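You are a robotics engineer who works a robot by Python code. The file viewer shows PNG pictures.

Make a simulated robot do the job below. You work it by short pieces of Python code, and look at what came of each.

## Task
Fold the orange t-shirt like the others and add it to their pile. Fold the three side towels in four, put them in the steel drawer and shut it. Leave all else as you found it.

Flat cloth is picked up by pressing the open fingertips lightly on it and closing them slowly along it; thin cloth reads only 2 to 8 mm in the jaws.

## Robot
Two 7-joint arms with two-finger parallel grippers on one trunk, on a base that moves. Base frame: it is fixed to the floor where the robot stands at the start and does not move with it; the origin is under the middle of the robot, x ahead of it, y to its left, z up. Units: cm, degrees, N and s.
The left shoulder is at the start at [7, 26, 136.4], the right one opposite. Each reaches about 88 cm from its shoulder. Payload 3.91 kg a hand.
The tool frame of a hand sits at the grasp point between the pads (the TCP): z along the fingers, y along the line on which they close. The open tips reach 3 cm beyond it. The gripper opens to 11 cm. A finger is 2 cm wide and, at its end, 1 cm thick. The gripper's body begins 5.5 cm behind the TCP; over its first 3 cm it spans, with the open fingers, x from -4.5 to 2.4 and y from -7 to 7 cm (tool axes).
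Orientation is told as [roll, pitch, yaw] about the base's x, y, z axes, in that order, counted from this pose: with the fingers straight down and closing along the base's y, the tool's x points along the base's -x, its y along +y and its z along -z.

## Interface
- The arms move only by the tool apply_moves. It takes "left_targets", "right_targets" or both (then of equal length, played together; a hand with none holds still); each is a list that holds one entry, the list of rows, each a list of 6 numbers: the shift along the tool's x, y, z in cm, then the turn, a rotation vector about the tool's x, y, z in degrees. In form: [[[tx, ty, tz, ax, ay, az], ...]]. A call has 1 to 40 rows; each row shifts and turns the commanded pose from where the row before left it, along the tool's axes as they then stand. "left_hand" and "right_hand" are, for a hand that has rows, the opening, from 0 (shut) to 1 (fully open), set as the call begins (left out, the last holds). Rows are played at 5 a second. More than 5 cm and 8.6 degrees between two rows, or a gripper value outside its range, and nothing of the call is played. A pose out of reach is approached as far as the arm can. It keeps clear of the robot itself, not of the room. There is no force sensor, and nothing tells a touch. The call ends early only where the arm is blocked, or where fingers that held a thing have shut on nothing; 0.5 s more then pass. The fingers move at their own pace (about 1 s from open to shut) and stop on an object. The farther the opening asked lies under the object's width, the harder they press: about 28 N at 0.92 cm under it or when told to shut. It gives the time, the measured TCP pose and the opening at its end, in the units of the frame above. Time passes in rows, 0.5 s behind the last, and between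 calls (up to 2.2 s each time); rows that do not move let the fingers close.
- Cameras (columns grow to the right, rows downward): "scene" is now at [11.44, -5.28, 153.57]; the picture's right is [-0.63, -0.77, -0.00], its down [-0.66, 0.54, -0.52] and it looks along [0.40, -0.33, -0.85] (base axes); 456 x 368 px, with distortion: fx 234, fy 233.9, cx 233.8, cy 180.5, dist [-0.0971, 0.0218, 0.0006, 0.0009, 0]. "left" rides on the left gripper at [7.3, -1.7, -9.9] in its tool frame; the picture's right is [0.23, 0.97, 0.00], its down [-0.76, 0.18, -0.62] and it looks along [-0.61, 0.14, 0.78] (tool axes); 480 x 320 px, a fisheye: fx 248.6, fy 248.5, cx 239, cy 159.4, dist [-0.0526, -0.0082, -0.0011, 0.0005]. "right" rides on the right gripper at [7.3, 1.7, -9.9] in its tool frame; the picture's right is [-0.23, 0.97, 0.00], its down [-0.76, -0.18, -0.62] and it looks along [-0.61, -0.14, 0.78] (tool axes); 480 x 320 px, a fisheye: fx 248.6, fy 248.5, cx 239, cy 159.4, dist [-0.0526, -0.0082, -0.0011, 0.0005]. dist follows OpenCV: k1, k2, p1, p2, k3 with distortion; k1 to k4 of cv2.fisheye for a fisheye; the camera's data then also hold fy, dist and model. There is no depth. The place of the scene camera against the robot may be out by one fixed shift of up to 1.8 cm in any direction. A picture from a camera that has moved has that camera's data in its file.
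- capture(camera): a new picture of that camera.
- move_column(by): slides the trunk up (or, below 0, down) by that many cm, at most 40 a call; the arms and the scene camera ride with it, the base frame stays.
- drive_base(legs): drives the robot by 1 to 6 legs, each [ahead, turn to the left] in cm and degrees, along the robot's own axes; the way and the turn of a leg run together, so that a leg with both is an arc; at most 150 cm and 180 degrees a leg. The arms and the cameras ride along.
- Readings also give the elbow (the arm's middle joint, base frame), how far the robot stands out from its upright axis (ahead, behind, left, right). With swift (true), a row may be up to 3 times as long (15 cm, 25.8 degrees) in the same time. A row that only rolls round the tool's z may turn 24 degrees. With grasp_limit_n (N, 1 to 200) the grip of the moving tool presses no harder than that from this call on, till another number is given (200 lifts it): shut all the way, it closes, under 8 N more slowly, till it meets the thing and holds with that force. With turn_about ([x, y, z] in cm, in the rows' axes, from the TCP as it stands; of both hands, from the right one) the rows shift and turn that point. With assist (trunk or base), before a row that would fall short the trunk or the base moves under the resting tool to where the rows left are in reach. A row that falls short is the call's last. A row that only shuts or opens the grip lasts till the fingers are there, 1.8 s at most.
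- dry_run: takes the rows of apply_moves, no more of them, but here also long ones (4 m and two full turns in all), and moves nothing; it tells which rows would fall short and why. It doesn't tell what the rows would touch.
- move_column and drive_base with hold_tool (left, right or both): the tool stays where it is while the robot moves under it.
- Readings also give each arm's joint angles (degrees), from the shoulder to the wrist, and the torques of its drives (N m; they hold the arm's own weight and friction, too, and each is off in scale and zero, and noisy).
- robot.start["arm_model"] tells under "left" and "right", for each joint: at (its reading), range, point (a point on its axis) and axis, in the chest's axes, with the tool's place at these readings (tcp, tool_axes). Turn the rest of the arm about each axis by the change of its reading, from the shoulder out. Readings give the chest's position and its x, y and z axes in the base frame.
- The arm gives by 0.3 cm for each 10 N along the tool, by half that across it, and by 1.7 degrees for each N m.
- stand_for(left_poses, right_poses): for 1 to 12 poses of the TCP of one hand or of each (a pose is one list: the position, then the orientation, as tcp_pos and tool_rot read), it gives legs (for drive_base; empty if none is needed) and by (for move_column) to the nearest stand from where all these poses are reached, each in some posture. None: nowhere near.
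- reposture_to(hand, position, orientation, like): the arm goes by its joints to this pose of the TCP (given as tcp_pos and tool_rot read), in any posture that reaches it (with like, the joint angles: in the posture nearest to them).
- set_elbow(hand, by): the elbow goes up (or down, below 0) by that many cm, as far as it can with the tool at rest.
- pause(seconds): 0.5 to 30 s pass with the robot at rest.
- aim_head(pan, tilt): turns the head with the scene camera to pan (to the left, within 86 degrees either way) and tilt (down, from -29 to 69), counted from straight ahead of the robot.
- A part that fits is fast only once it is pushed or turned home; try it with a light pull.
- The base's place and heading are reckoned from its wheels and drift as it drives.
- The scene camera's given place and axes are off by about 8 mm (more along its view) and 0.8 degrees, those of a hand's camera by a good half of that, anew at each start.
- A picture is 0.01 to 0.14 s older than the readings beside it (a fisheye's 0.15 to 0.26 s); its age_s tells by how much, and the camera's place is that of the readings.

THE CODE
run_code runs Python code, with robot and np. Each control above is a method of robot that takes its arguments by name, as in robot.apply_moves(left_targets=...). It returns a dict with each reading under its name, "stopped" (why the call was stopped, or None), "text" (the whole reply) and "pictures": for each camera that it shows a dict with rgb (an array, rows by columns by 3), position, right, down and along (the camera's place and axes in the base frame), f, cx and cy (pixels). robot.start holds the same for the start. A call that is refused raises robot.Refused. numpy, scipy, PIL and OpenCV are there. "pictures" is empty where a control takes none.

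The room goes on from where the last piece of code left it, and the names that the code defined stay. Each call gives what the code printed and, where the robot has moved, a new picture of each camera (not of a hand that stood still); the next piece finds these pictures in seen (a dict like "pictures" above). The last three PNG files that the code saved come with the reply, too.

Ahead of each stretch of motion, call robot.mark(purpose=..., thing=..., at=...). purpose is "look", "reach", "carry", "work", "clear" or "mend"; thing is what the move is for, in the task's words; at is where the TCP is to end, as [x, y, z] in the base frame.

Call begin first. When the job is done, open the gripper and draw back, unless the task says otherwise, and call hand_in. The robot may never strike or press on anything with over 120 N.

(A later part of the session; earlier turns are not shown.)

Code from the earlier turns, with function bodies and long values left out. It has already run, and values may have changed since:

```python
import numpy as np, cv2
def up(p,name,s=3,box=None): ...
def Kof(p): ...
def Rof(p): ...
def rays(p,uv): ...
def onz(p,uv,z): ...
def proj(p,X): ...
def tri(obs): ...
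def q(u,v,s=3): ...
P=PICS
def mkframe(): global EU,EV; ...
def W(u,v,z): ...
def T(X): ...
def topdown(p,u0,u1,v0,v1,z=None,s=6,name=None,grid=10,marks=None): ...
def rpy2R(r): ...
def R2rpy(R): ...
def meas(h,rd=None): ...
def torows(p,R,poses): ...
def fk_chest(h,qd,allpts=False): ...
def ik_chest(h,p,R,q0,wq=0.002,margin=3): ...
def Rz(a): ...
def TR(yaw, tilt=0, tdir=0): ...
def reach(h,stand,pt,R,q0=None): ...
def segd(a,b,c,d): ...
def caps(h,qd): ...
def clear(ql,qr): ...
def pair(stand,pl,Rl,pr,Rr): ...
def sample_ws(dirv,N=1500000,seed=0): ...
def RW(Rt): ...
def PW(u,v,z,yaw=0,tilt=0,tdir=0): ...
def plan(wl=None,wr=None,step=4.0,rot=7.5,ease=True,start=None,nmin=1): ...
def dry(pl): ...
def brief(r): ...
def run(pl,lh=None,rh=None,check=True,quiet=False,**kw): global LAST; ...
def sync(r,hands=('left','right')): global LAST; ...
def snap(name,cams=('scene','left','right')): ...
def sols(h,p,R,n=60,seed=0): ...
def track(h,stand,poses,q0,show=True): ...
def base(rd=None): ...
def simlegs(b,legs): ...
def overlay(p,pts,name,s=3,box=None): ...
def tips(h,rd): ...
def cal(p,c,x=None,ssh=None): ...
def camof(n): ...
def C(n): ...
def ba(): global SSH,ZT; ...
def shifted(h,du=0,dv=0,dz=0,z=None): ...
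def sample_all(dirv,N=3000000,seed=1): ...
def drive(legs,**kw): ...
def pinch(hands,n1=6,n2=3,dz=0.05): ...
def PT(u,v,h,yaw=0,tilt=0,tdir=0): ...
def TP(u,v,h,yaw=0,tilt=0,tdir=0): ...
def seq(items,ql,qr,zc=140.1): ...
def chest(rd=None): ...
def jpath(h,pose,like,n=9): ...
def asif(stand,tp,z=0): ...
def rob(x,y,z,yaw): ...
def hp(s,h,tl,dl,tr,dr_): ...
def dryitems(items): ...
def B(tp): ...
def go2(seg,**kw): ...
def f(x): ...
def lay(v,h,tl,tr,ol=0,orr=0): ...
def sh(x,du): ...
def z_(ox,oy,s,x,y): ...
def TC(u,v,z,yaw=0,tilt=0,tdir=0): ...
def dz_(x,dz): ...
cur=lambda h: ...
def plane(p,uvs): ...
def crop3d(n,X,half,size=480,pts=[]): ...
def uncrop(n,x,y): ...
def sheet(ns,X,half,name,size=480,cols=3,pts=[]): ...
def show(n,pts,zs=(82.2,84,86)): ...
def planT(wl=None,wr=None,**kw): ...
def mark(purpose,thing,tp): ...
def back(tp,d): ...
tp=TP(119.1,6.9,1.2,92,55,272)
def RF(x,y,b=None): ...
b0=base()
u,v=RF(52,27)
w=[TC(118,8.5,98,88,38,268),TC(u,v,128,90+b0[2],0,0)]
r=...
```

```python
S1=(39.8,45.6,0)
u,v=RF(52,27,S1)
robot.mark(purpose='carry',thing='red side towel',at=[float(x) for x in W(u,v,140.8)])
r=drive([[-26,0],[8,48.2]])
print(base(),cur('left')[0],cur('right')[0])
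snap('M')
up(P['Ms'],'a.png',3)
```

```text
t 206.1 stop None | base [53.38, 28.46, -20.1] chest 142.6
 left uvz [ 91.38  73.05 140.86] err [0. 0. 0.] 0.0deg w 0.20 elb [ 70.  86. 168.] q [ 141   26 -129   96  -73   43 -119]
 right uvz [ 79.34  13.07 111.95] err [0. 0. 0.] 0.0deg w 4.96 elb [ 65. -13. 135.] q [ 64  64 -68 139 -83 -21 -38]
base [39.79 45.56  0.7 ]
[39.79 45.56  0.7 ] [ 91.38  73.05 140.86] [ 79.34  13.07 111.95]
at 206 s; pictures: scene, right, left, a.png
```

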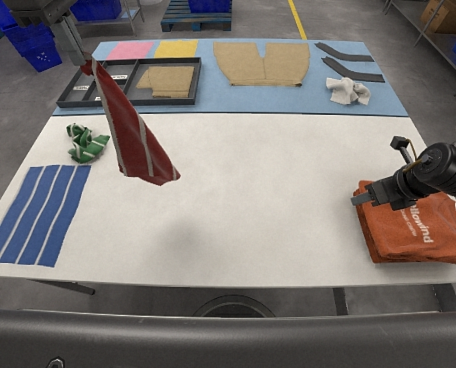

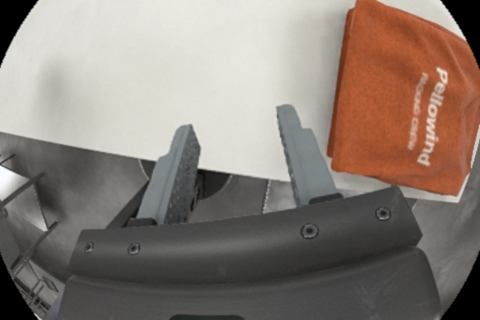

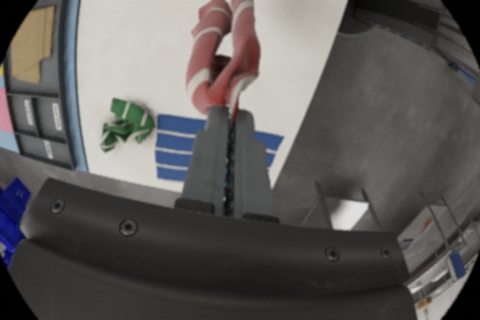

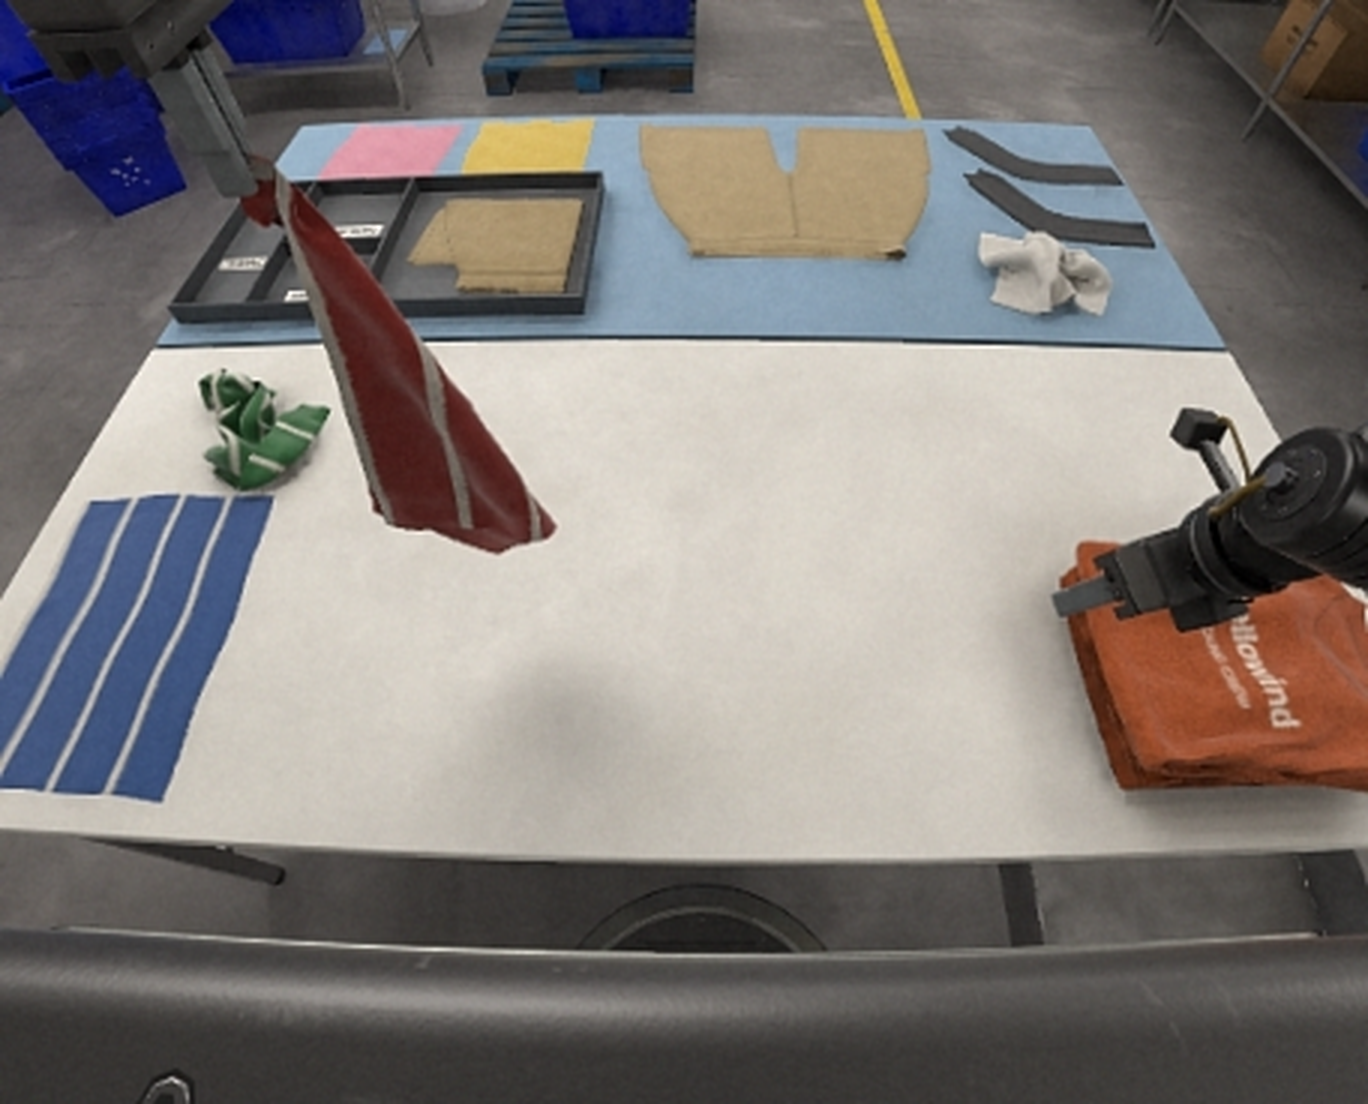

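```python
def tray(n,px):
    c=C(n); d=np.array(rays(c,px)).ravel(); o=np.array(c['position'])
    oT=T(o); dT=T(o+d)-oT
    return oT,dT/np.linalg.norm(dT)
snap('M2',['scene']); up(P['M2s'],'a.png',6,box=(60,40,220,200))
tip=cur('left')[0]+np.array([0,0,-3])
for n,px in [('Ms',(385/3,522/3)),('Ms',(467/3,527/3)),('Ms',(500/3,552/3)),('Ms',(556/3,527/3))]:
    o,d=tray(n,px)
    print(px)
    for z in (104,100,96,92):
        X=o+d*(z-o[2])/d[2]; print('  ',(X-tip).round(1),round(np.linalg.norm(X-tip),1))
def RH(x,y,z,az,dip):
    # fingers pointing at azimuth az (table frame), dip below horizontal, camera on top
    u,v=RF(x,y)
    return TC(u,v,z,az+180,90-dip,az)
print(RH(50,5,100,30,20))
for az in (0,20,40,60):
    for dip in (0,20):
        g=RH(54,6,100,az,dip)
        print(az,dip,dry(planT(None,[back(g,12),g]))[:200])
```

```text
(128.33333333333334, 174.0)
   [ -1.5   3.  -33.9] 34.0
   [  1.2   5.3 -37.9] 38.2
   [  3.8   7.6 -41.9] 42.7
   [  6.5   9.9 -45.9] 47.4
(155.66666666666666, 175.66666666666666)
   [ -2.   -5.2 -33.9] 34.3
   [  0.6  -3.5 -37.9] 38.0
   [  3.3  -1.8 -41.9] 42.0
   [  5.9  -0.2 -45.9] 46.2
(166.66666666666666, 184.0)
   [ -4.7  -8.8 -33.9] 35.3
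   [ -2.3  -7.4 -37.9] 38.6
   [  0.2  -6.  -41.9] 42.3
   [  2.6  -4.6 -45.9] 46.2
(185.33333333333334, 175.66666666666666)
   [ -1.9 -13.7 -33.9] 36.6
   [  0.8 -12.6 -37.9] 39.9
   [  3.4 -11.6 -41.9] 43.6
   [  6.  -10.6 -45.9] 47.4
(array([ 89.73,  51.17, 100.  ]), array([[ 0.3 ,  0.5 ,  0.81],
       [ 0.17, -0.87,  0.47],
       [ 0.94,  0.  , -0.34]]))
0 0 right hand would fall short: row 2, 3, 4, 5, 6, 7, 8, 9, 11, 12, 13, 17, 18, 19 (row 2: joint 3, 4 at its end (1 is at the shoulder); short by 2.4 cm and 3.0 degrees; another posture of the arm reache
0 20 right hand would fall short: row 2, 3, 4, 5, 6, 7, 8, 11, 12, 13 (row 2: joint 4, 5 at its end (1 is at the shoulder); short by 4.9 cm and 4.0 degrees; another posture of the arm reaches the last pose
20 0 right hand would fall short: row 2, 3, 4, 8, 9, 10, 11, 12, 15, 16 (row 2: joint 3, 4 at its end (1 is at the shoulder); short by 1.2 cm and 2.0 degrees; another posture of the arm reaches the last po
20 20 right hand would fall short: row 2, 3, 4, 5, 12, 13, 14, 15 (row 2: joint 3, 4 at its end (1 is at the shoulder); short by 2.4 cm and 2.0 degrees; another posture of the arm reaches the last pose; wit
40 0 every row is in reach
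40 20 every row is in reach
60 0 every row is in reach
60 20 every row is in reach
at 209 s; pictures: scene, a.png
```

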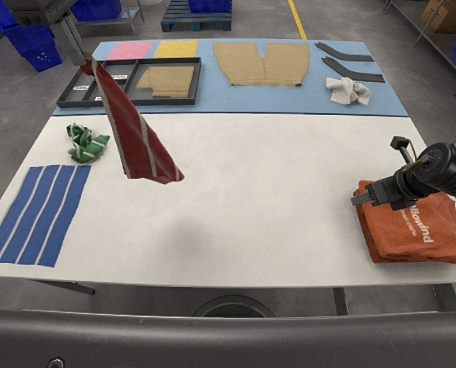

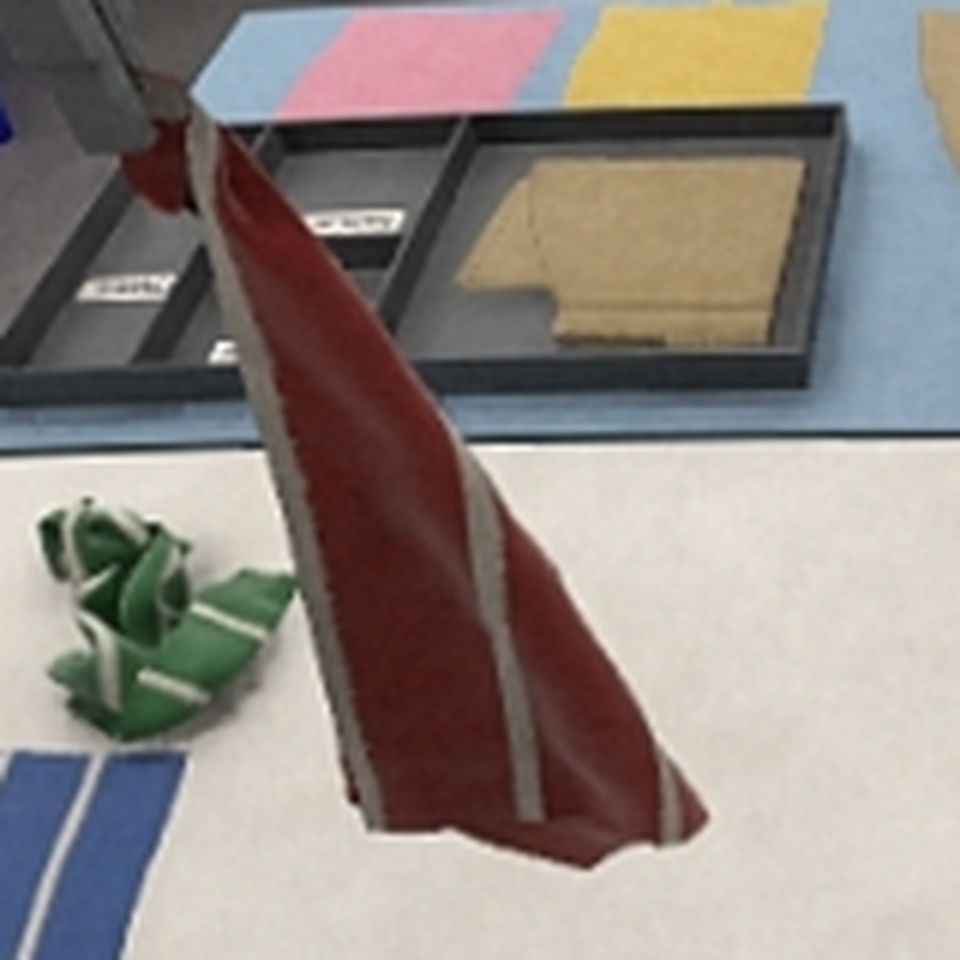

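```python
u,v=RF(57,9)
Lp=TC(u,v,141,205,0,0)
g=RH(50.5,6.5,101.8,42,12)
pre=back(g,12)
pl=planT([Lp],[pre],step=2.5,rot=6)
print(dry(pl))
mark('reach','red side towel',g)
r=run(pl,rh=4.5)
r=robot.pause(seconds=2.0); sync(r)
snap('N')
up(P['Ns'],'a.png',3);up(P['Nr'],'b.png',3)
```

```text
every row is in reach
t 216.1 stop None | base [53.38, 28.46, -20.1] chest 142.6
 left uvz [ 96.61  55.21 141.16] err [-0.07 -0.05  0.16] 0.2deg w 0.20 elb [ 75.  70. 167.] q [ 133    1 -126   73  -72   51    1]
 right uvz [ 81.52  44.76 104.33] err [ 0.03 -0.06  0.04] 0.2deg w 4.49 elb [ 50.   7. 107.] q [   2   23  -55  116   13  -23 -167]
t 218.1 stop None | base [53.38, 28.46, -20.1] chest 142.6
 left uvz [ 96.63  55.2  141.11] err [0. 0. 0.] 0.0deg w 0.20 elb [ 75.  70. 167.] q [ 133    1 -126   73  -72   51    1]
 right uvz [ 81.54  44.76 104.35] err [0. 0. 0.] 0.0deg w 4.49 elb [ 50.   7. 107.] q [   2   23  -55  116   13  -23 -167]
at 218 s; pictures: scene, right, left, a.png, b.png
```

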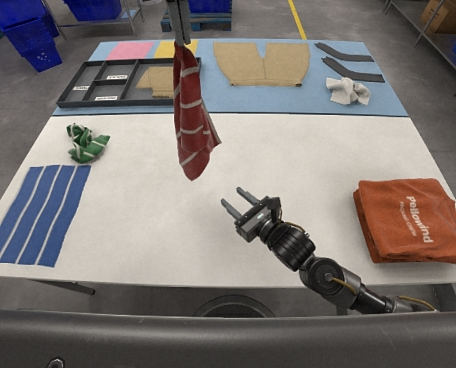

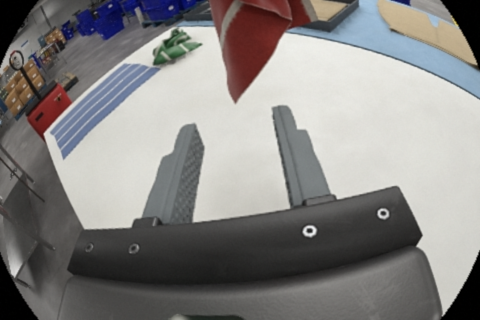

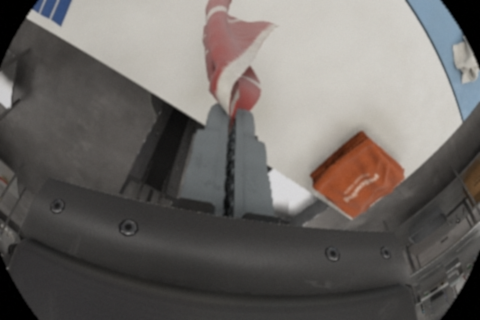

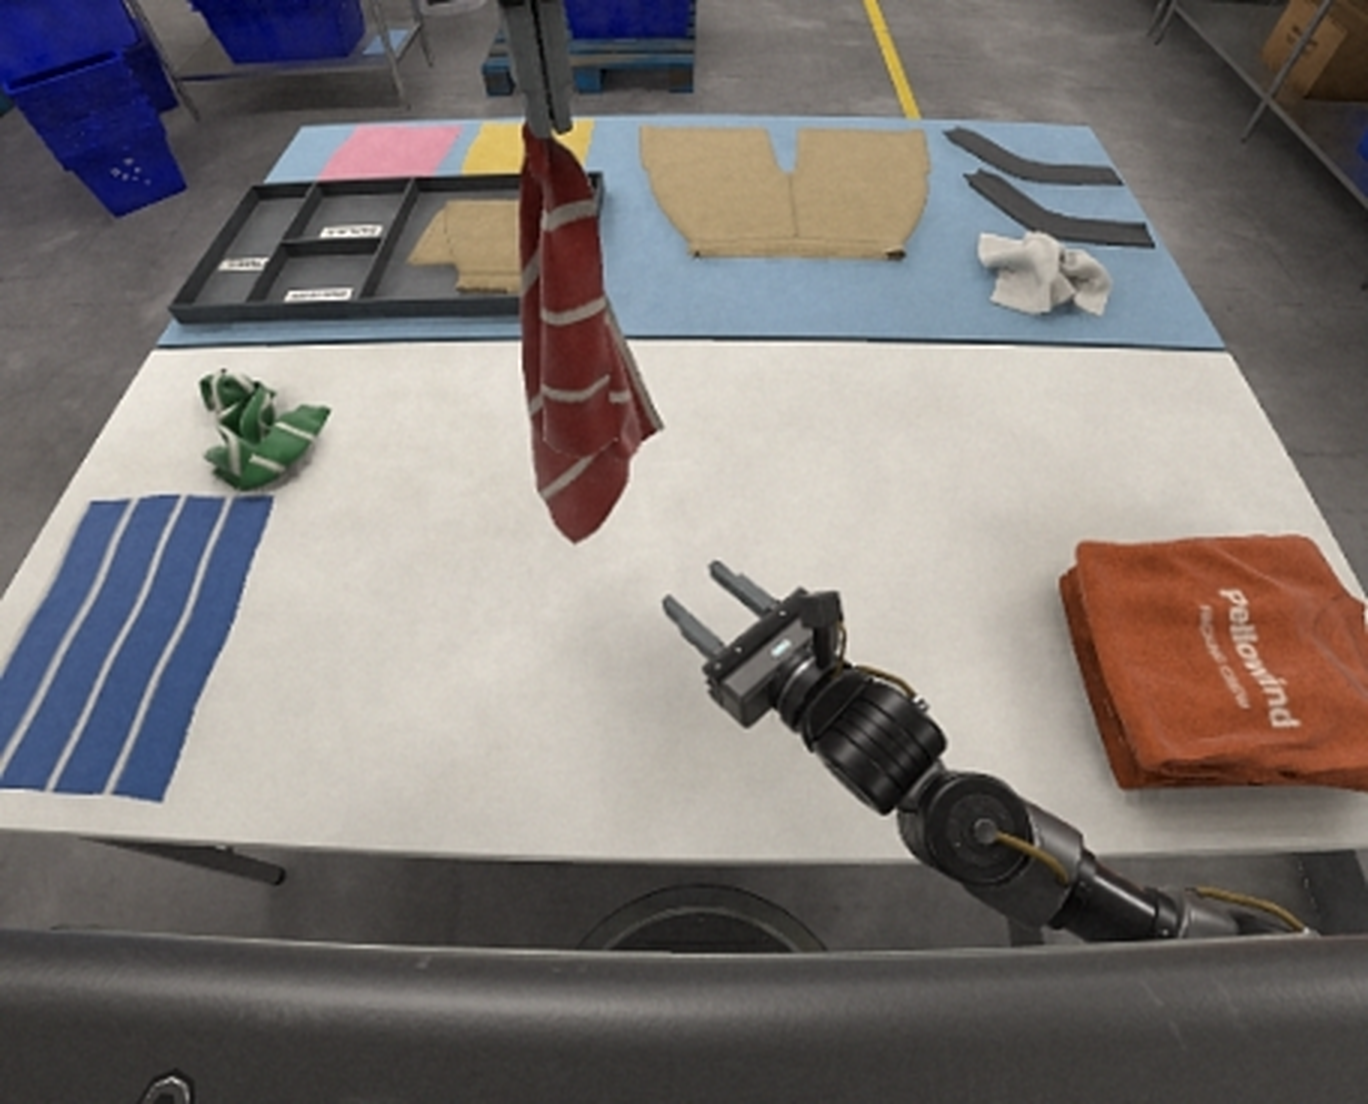

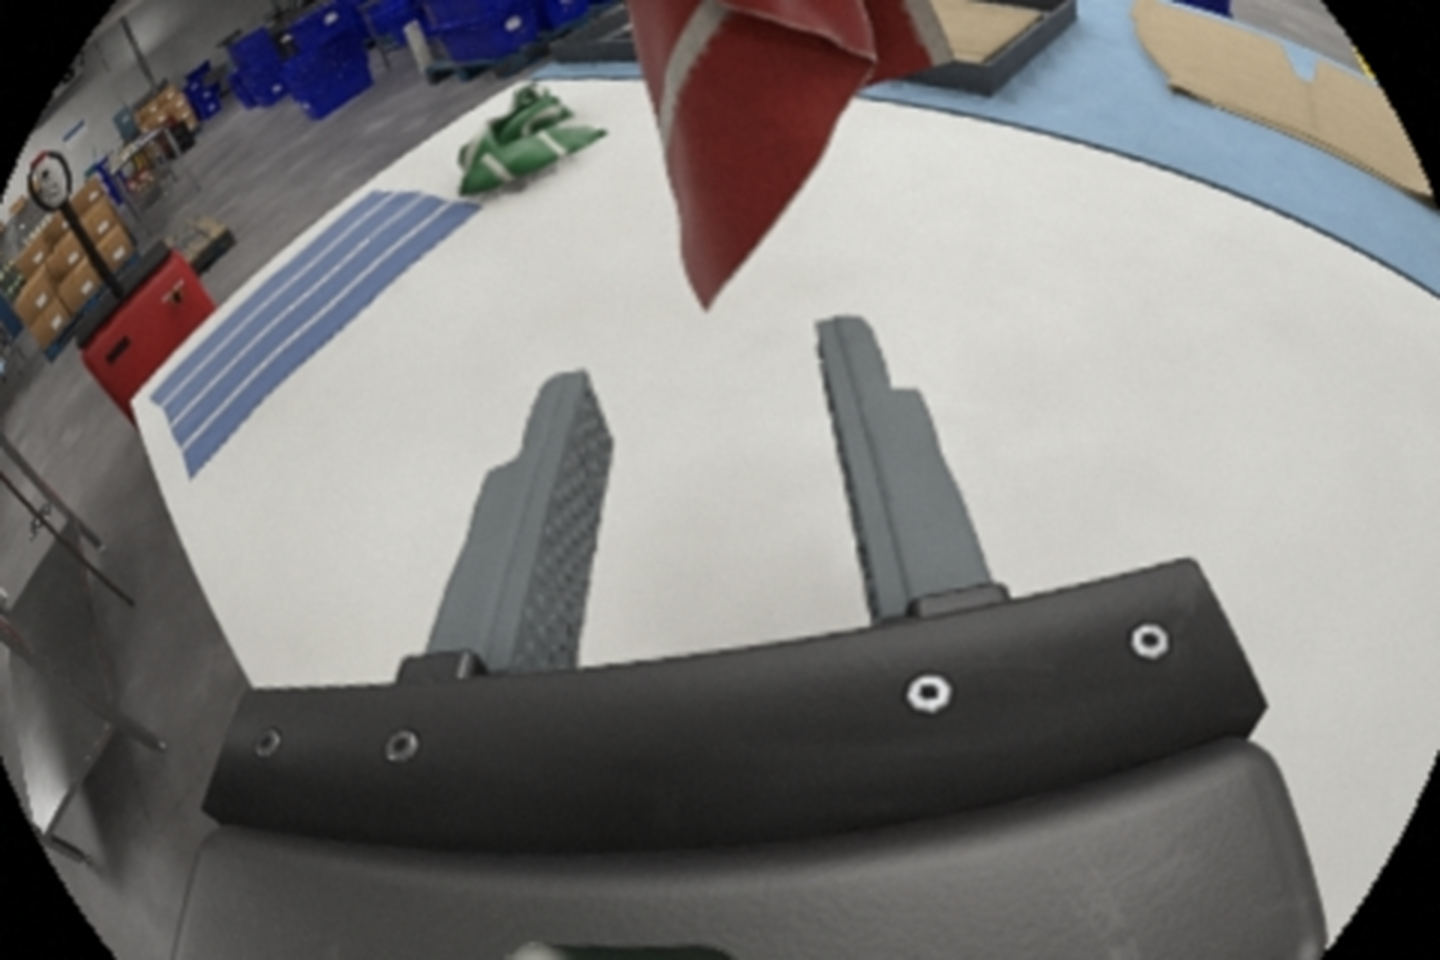

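```python
snap('O')
up(P['Os'],'a.png',6,box=(130,20,270,210));up(P['Or'],'b.png',3);up(P['Ol'],'c.png',3)
```

```text
at 219 s; pictures: a.png, b.png, c.png
```

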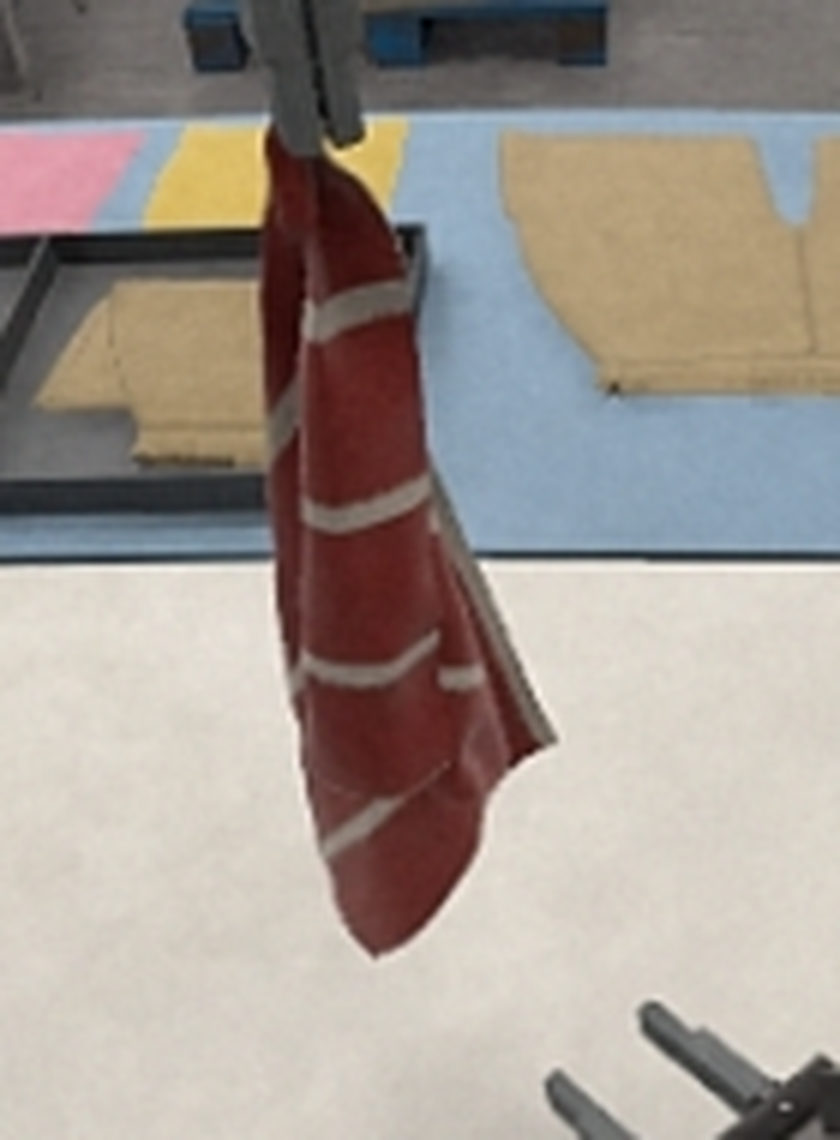

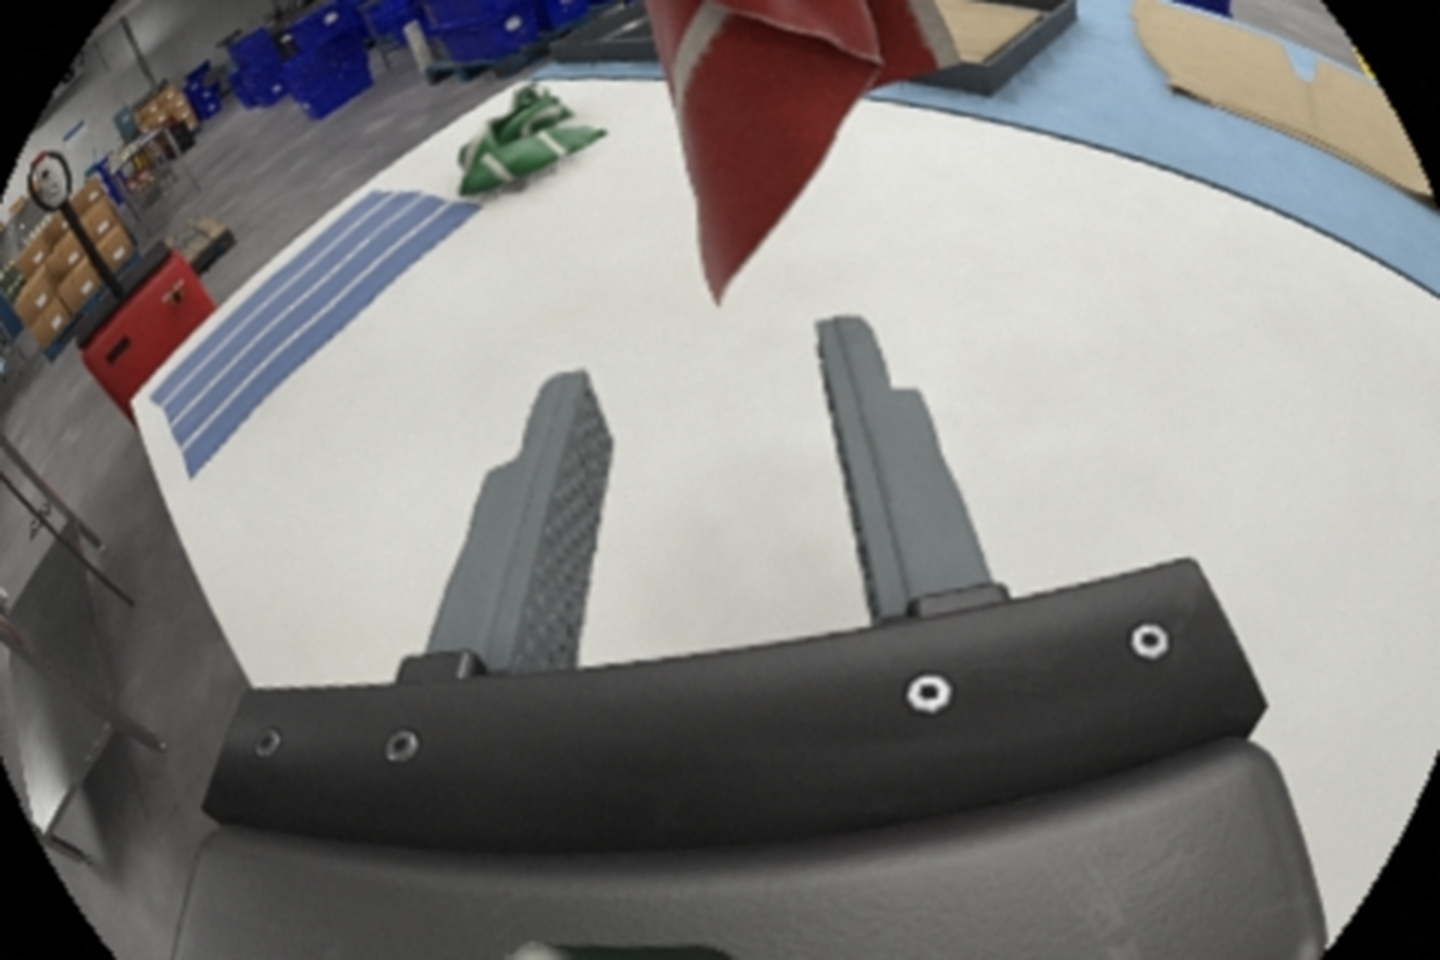

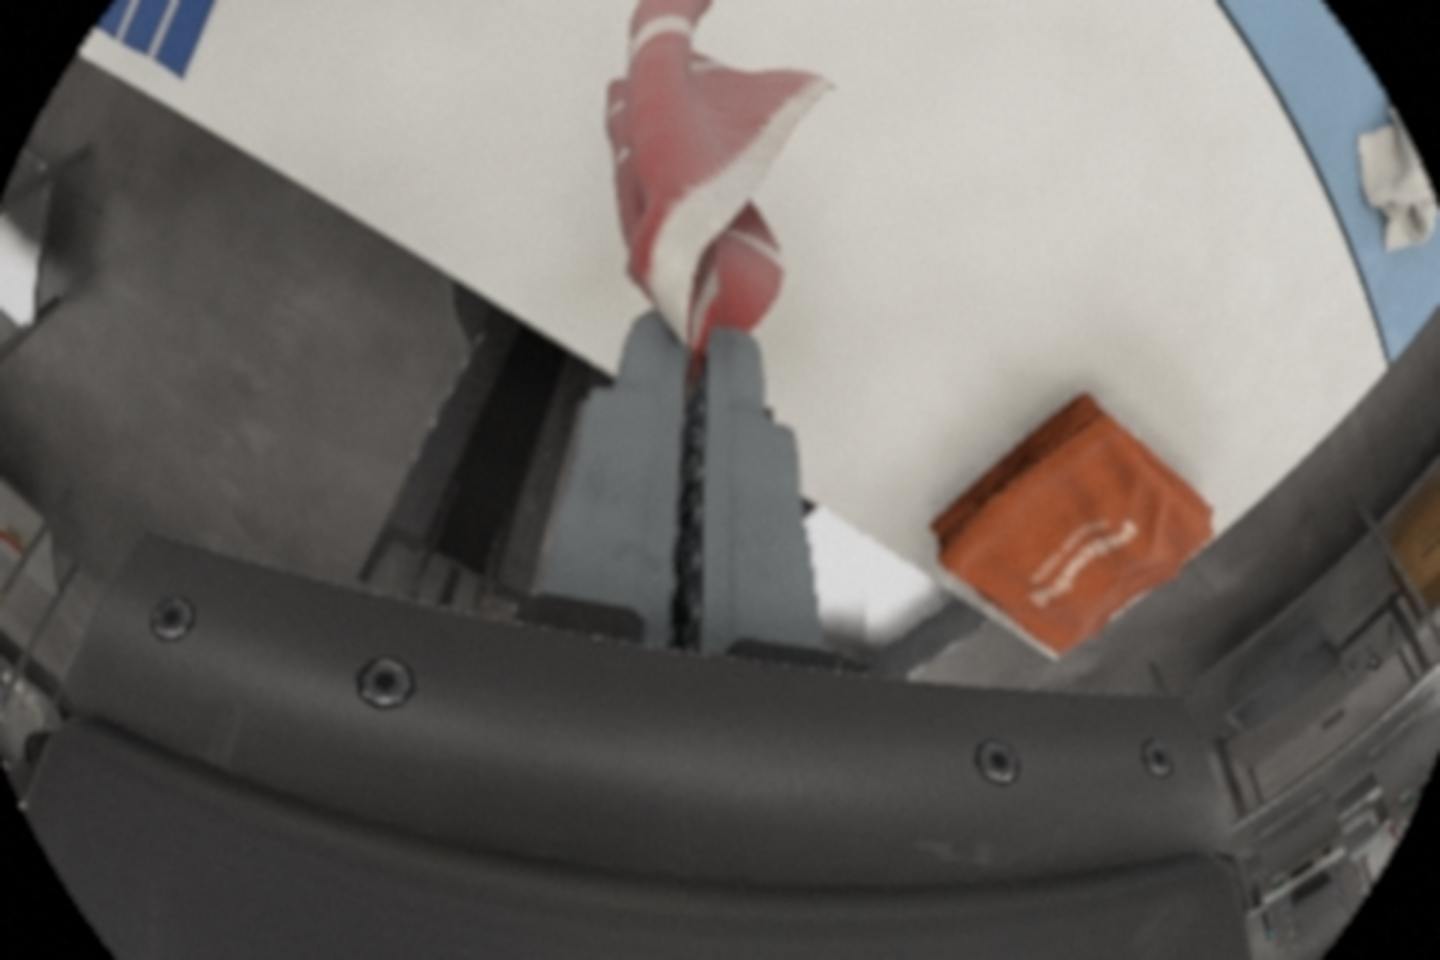

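```python
def triT(obs):
    A=np.zeros((3,3));b=np.zeros(3);L=[]
    for n,px in obs:
        o,d=tray(n,px);M=np.eye(3)-np.outer(d,d);A+=M;b+=M@o;L.append((o,d))
    X=np.linalg.solve(A,b)
    res=[float(np.linalg.norm(np.cross(X-o,d))) for o,d in L]
    return X,np.round(res,2)
D_,res=triT([('Os',(130+552/6,20+742/6)),('Or',(955/3,64/3)),('Ol',(834/3,85/3))]);print(D_.round(1),res)
tip=cur('left')[0]+np.array([0,0,-3]);print(D_-tip,np.linalg.norm(D_-tip))
Cc,res=triT([('Os',(130+376/6,20+958/6)),('Or',(719/3,305/3))]);print(Cc.round(1),res,np.linalg.norm(Cc-tip))
o,d=tray('Ol',(695/3,62/3))
for z in (99,98,97):
    X=o+d*(z-o[2])/d[2]; print(X.round(1),np.linalg.norm(X-D_).round(1),np.degrees(np.arctan2(X[1]-D_[1],X[0]-D_[0])).round())
```

```text
[102.   49.6 103.5] [0.08 0.05 0.05]
[  5.36  -5.6  -34.58] 35.43771784836329
[95.8 59.7 92.2] [0.09 0.09] 46.118710795071664
[97.3 57.  99. ] 9.8 122.0
[97.2 56.9 98. ] 10.4 123.0
[97.1 56.9 97. ] 10.9 124.0
at 219 s; pictures: none, as the robot has not moved
```

```python
def HG(X,az,dip,bite=1.8,upd=1.6):
    R=TR(az+180,90-dip,az)
    tipc=np.array(X)+R[:,2]*bite+R[:,0]*upd
    return (tipc-3*R[:,2],R)
for az in (80,90,100,110):
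    g=HG(D_,az,18)
    print(az,g[0].round(1),dry(planT(None,[back(g,8),g]))[:160])
print(robot.start['arm_model']['right']['range'])
```

```text
80 [101.9  49.  105.4] every row is in reach
90 [102.   49.  105.4] every row is in reach
100 [102.1  49.  105.4] every row is in reach
110 [102.2  49.  105.4] right hand would fall short: row 10, 13 (row 10: the arm is stretched; short by 0.2 cm and 3.0 degrees; the last pose is in reach with the trunk moved by -5.0 c
[[-66.0, 170.0], [-9.5, 147.0], [-147.0, 147.0], [2.0, 144.0], [-84.0, 84.0], [-115.0, 115.0], [-172.0, 172.0]]
at 219 s; pictures: scene
```

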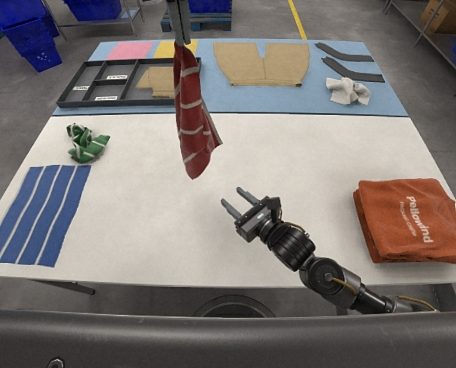

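```python
g=HG(D_,100,18); pre=back(g,7)
hd=base()[2]
def LR(x,z,half=18.5,yc=-2,tilt=0,tdir=0):
    ul,vl=RF(x,yc+half);ur,vr=RF(x,yc-half)
    return TC(ul,vl,z,90+hd,tilt,tdir+hd),TC(ur,vr,z,270+hd,tilt,tdir+hd)
L0=cur('left')
for x in (58,60):
  for z in (122,130):
    a=LR(x,z)
    pl=planT([L0,L0,a[0]],[pre,g,a[1]],step=6,rot=12,ease=False)
    print(x,z,dry(pl)[:400])
```

```text
58 122 every row is in reach
58 130 every row is in reach
60 122 every row is in reach
60 130 every row is in reach
at 219 s; pictures: scene
```

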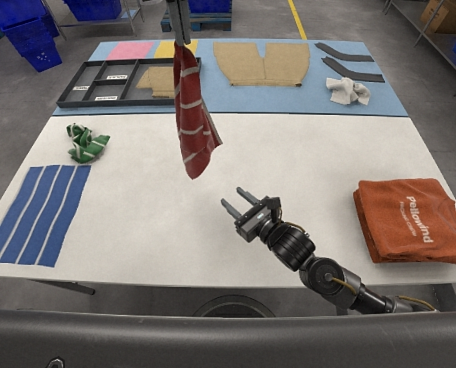

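```python
pre=back(g,6.5)
mark('reach','red side towel',g)
r=run(planT(None,[pre],step=3.5),rh=5.0)
snap('Q')
up(P['Qr'],'a.png',3);up(P['Qs'],'b.png',6,box=(150,60,300,200));up(P['Ql'],'c.png',6,box=(180,0,340,130))
```

```text
t 221.2 stop None | base [53.38, 28.46, -20.1] chest 142.5
 left uvz [ 96.63  55.29 141.13] err [-0.    0.09  0.02] 0.1deg w 0.20 elb [ 75.  70. 167.] q [ 133    1 -126   73  -72   51    1]
 right uvz [103.17  42.89 107.54] err [0.01 0.01 0.11] 0.3deg w 4.96 elb [ 82.  17. 129.] q [  69    9  -93   31  -41   64 -151]
at 221 s; pictures: scene, right, a.png, b.png, c.png
```

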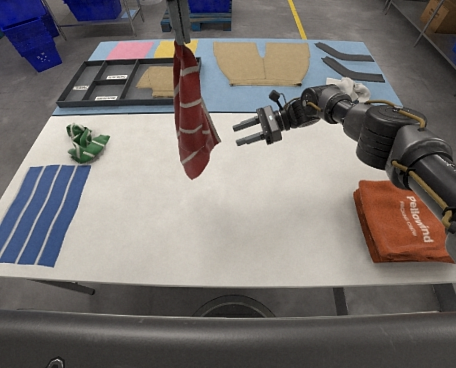

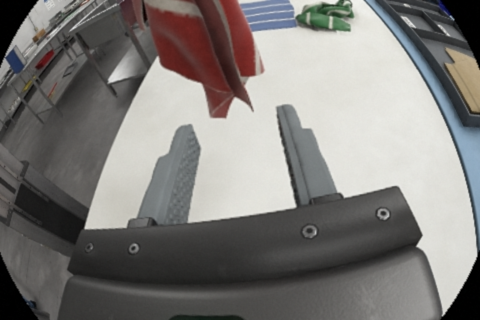

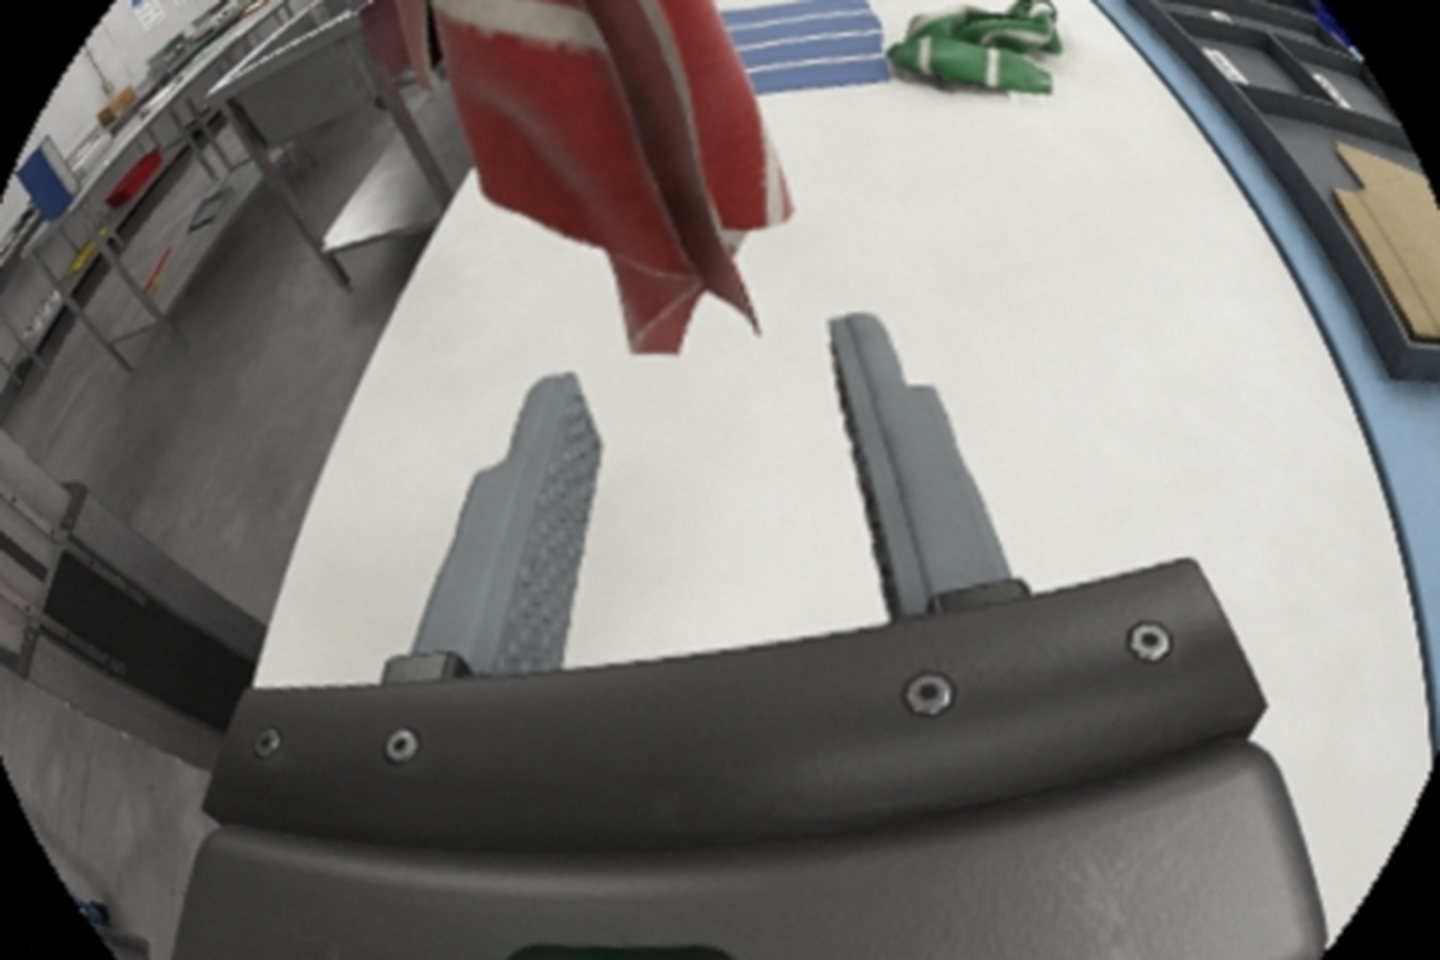

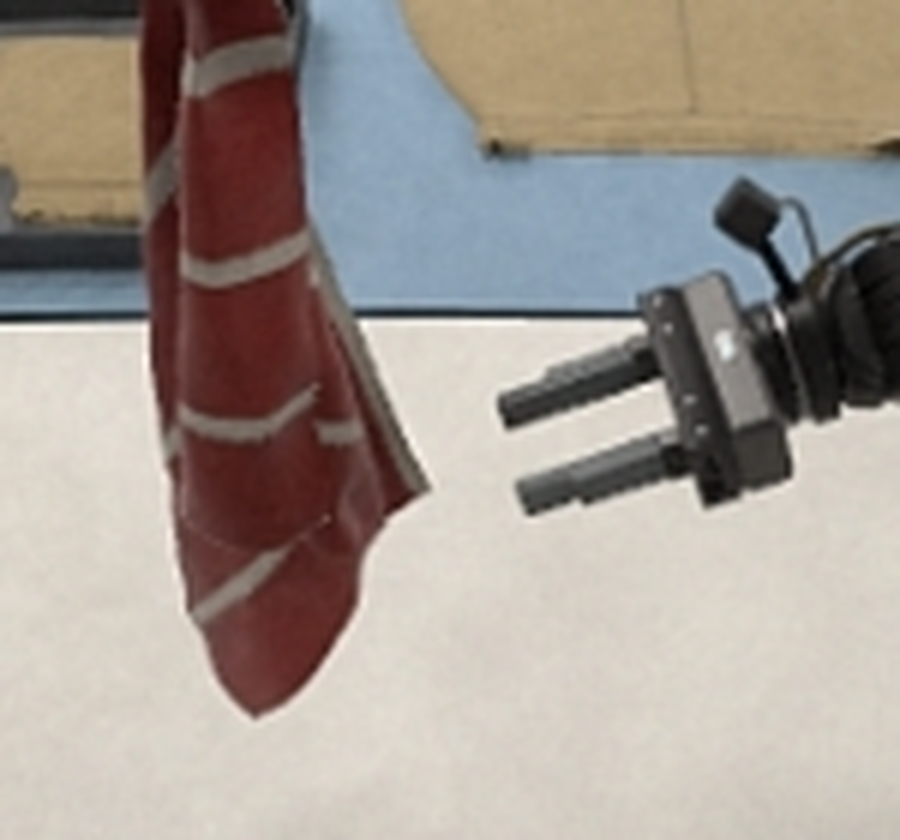

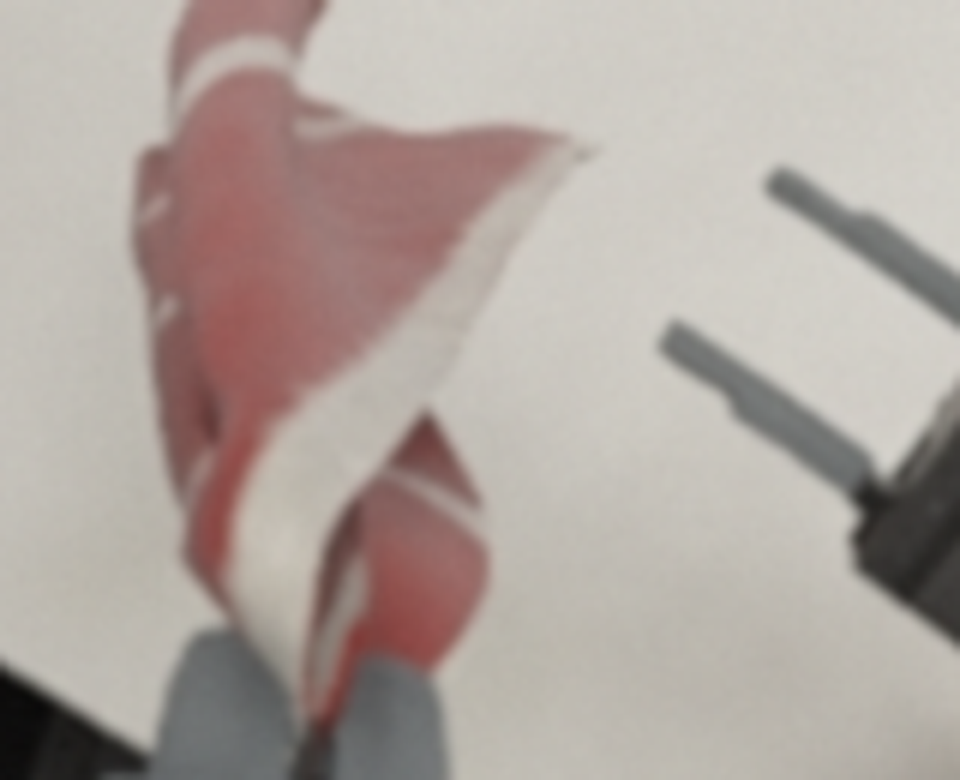

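```python
D2,res=triT([('Qr',(760/3,335/3)),('Qs',(150+430/6,60+490/6)),('Ql',(180+602/6,150/6))]);print(D2.round(2),res)
g=HG(D2,100,18,bite=2.0,upd=1.5)
g=(g[0]+np.array([-0.4,0,0]),g[1])
mark('reach','red side towel',g)
r=run(planT(None,[g],step=2.5),rh=5.0)
snap('R',['right'])
def shut(hands,n=2):
    kw={}
    for h in hands: kw[h+'_targets']=[[[0,0,0,0,0,0]]*n]; kw[h+'_hand']=0.0
    r=robot.apply_moves(**kw); sync(r); return r
_cmd={h:cur(h) for h in ('left','right')}
r=run(planT(None,[cur('right')],nmin=1),rh=0.0)
snap('S')
up(P['Rr'],'a.png',3);up(P['Sr'],'b.png',3);up(P['Ss'],'c.png',6,box=(150,60,300,200))
```

```text
[102.77  49.75 103.5 ] [0.09 0.09 0.04]
t 222.6 stop None | base [53.38, 28.46, -20.1] chest 142.6
 left uvz [ 96.63  55.2  141.11] err [0. 0. 0.] 0.0deg w 0.20 elb [ 75.  70. 167.] q [ 133    1 -126   73  -72   51    1]
 right uvz [102.38  49.33 105.34] err [-0.08  0.06  0.1 ] 0.3deg w 4.96 elb [ 82.  22. 127.] q [  66    1  -97   26  -31   63 -143]
t 223.6 stop None | base [53.38, 28.46, -20.1] chest 142.6
 left uvz [ 96.64  55.23 141.1 ] err [ 0.01  0.03 -0.01] 0.0deg w 0.20 elb [ 75.  70. 167.] q [ 133    1 -126   73  -72   51    1]
 right uvz [102.46  49.33 105.27] err [0.   0.06 0.03] 0.3deg w 0.20 elb [ 82.  22. 127.] q [  66    1  -97   25  -30   64 -143]
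at 224 s; pictures: scene, right, a.png, b.png, c.png
```

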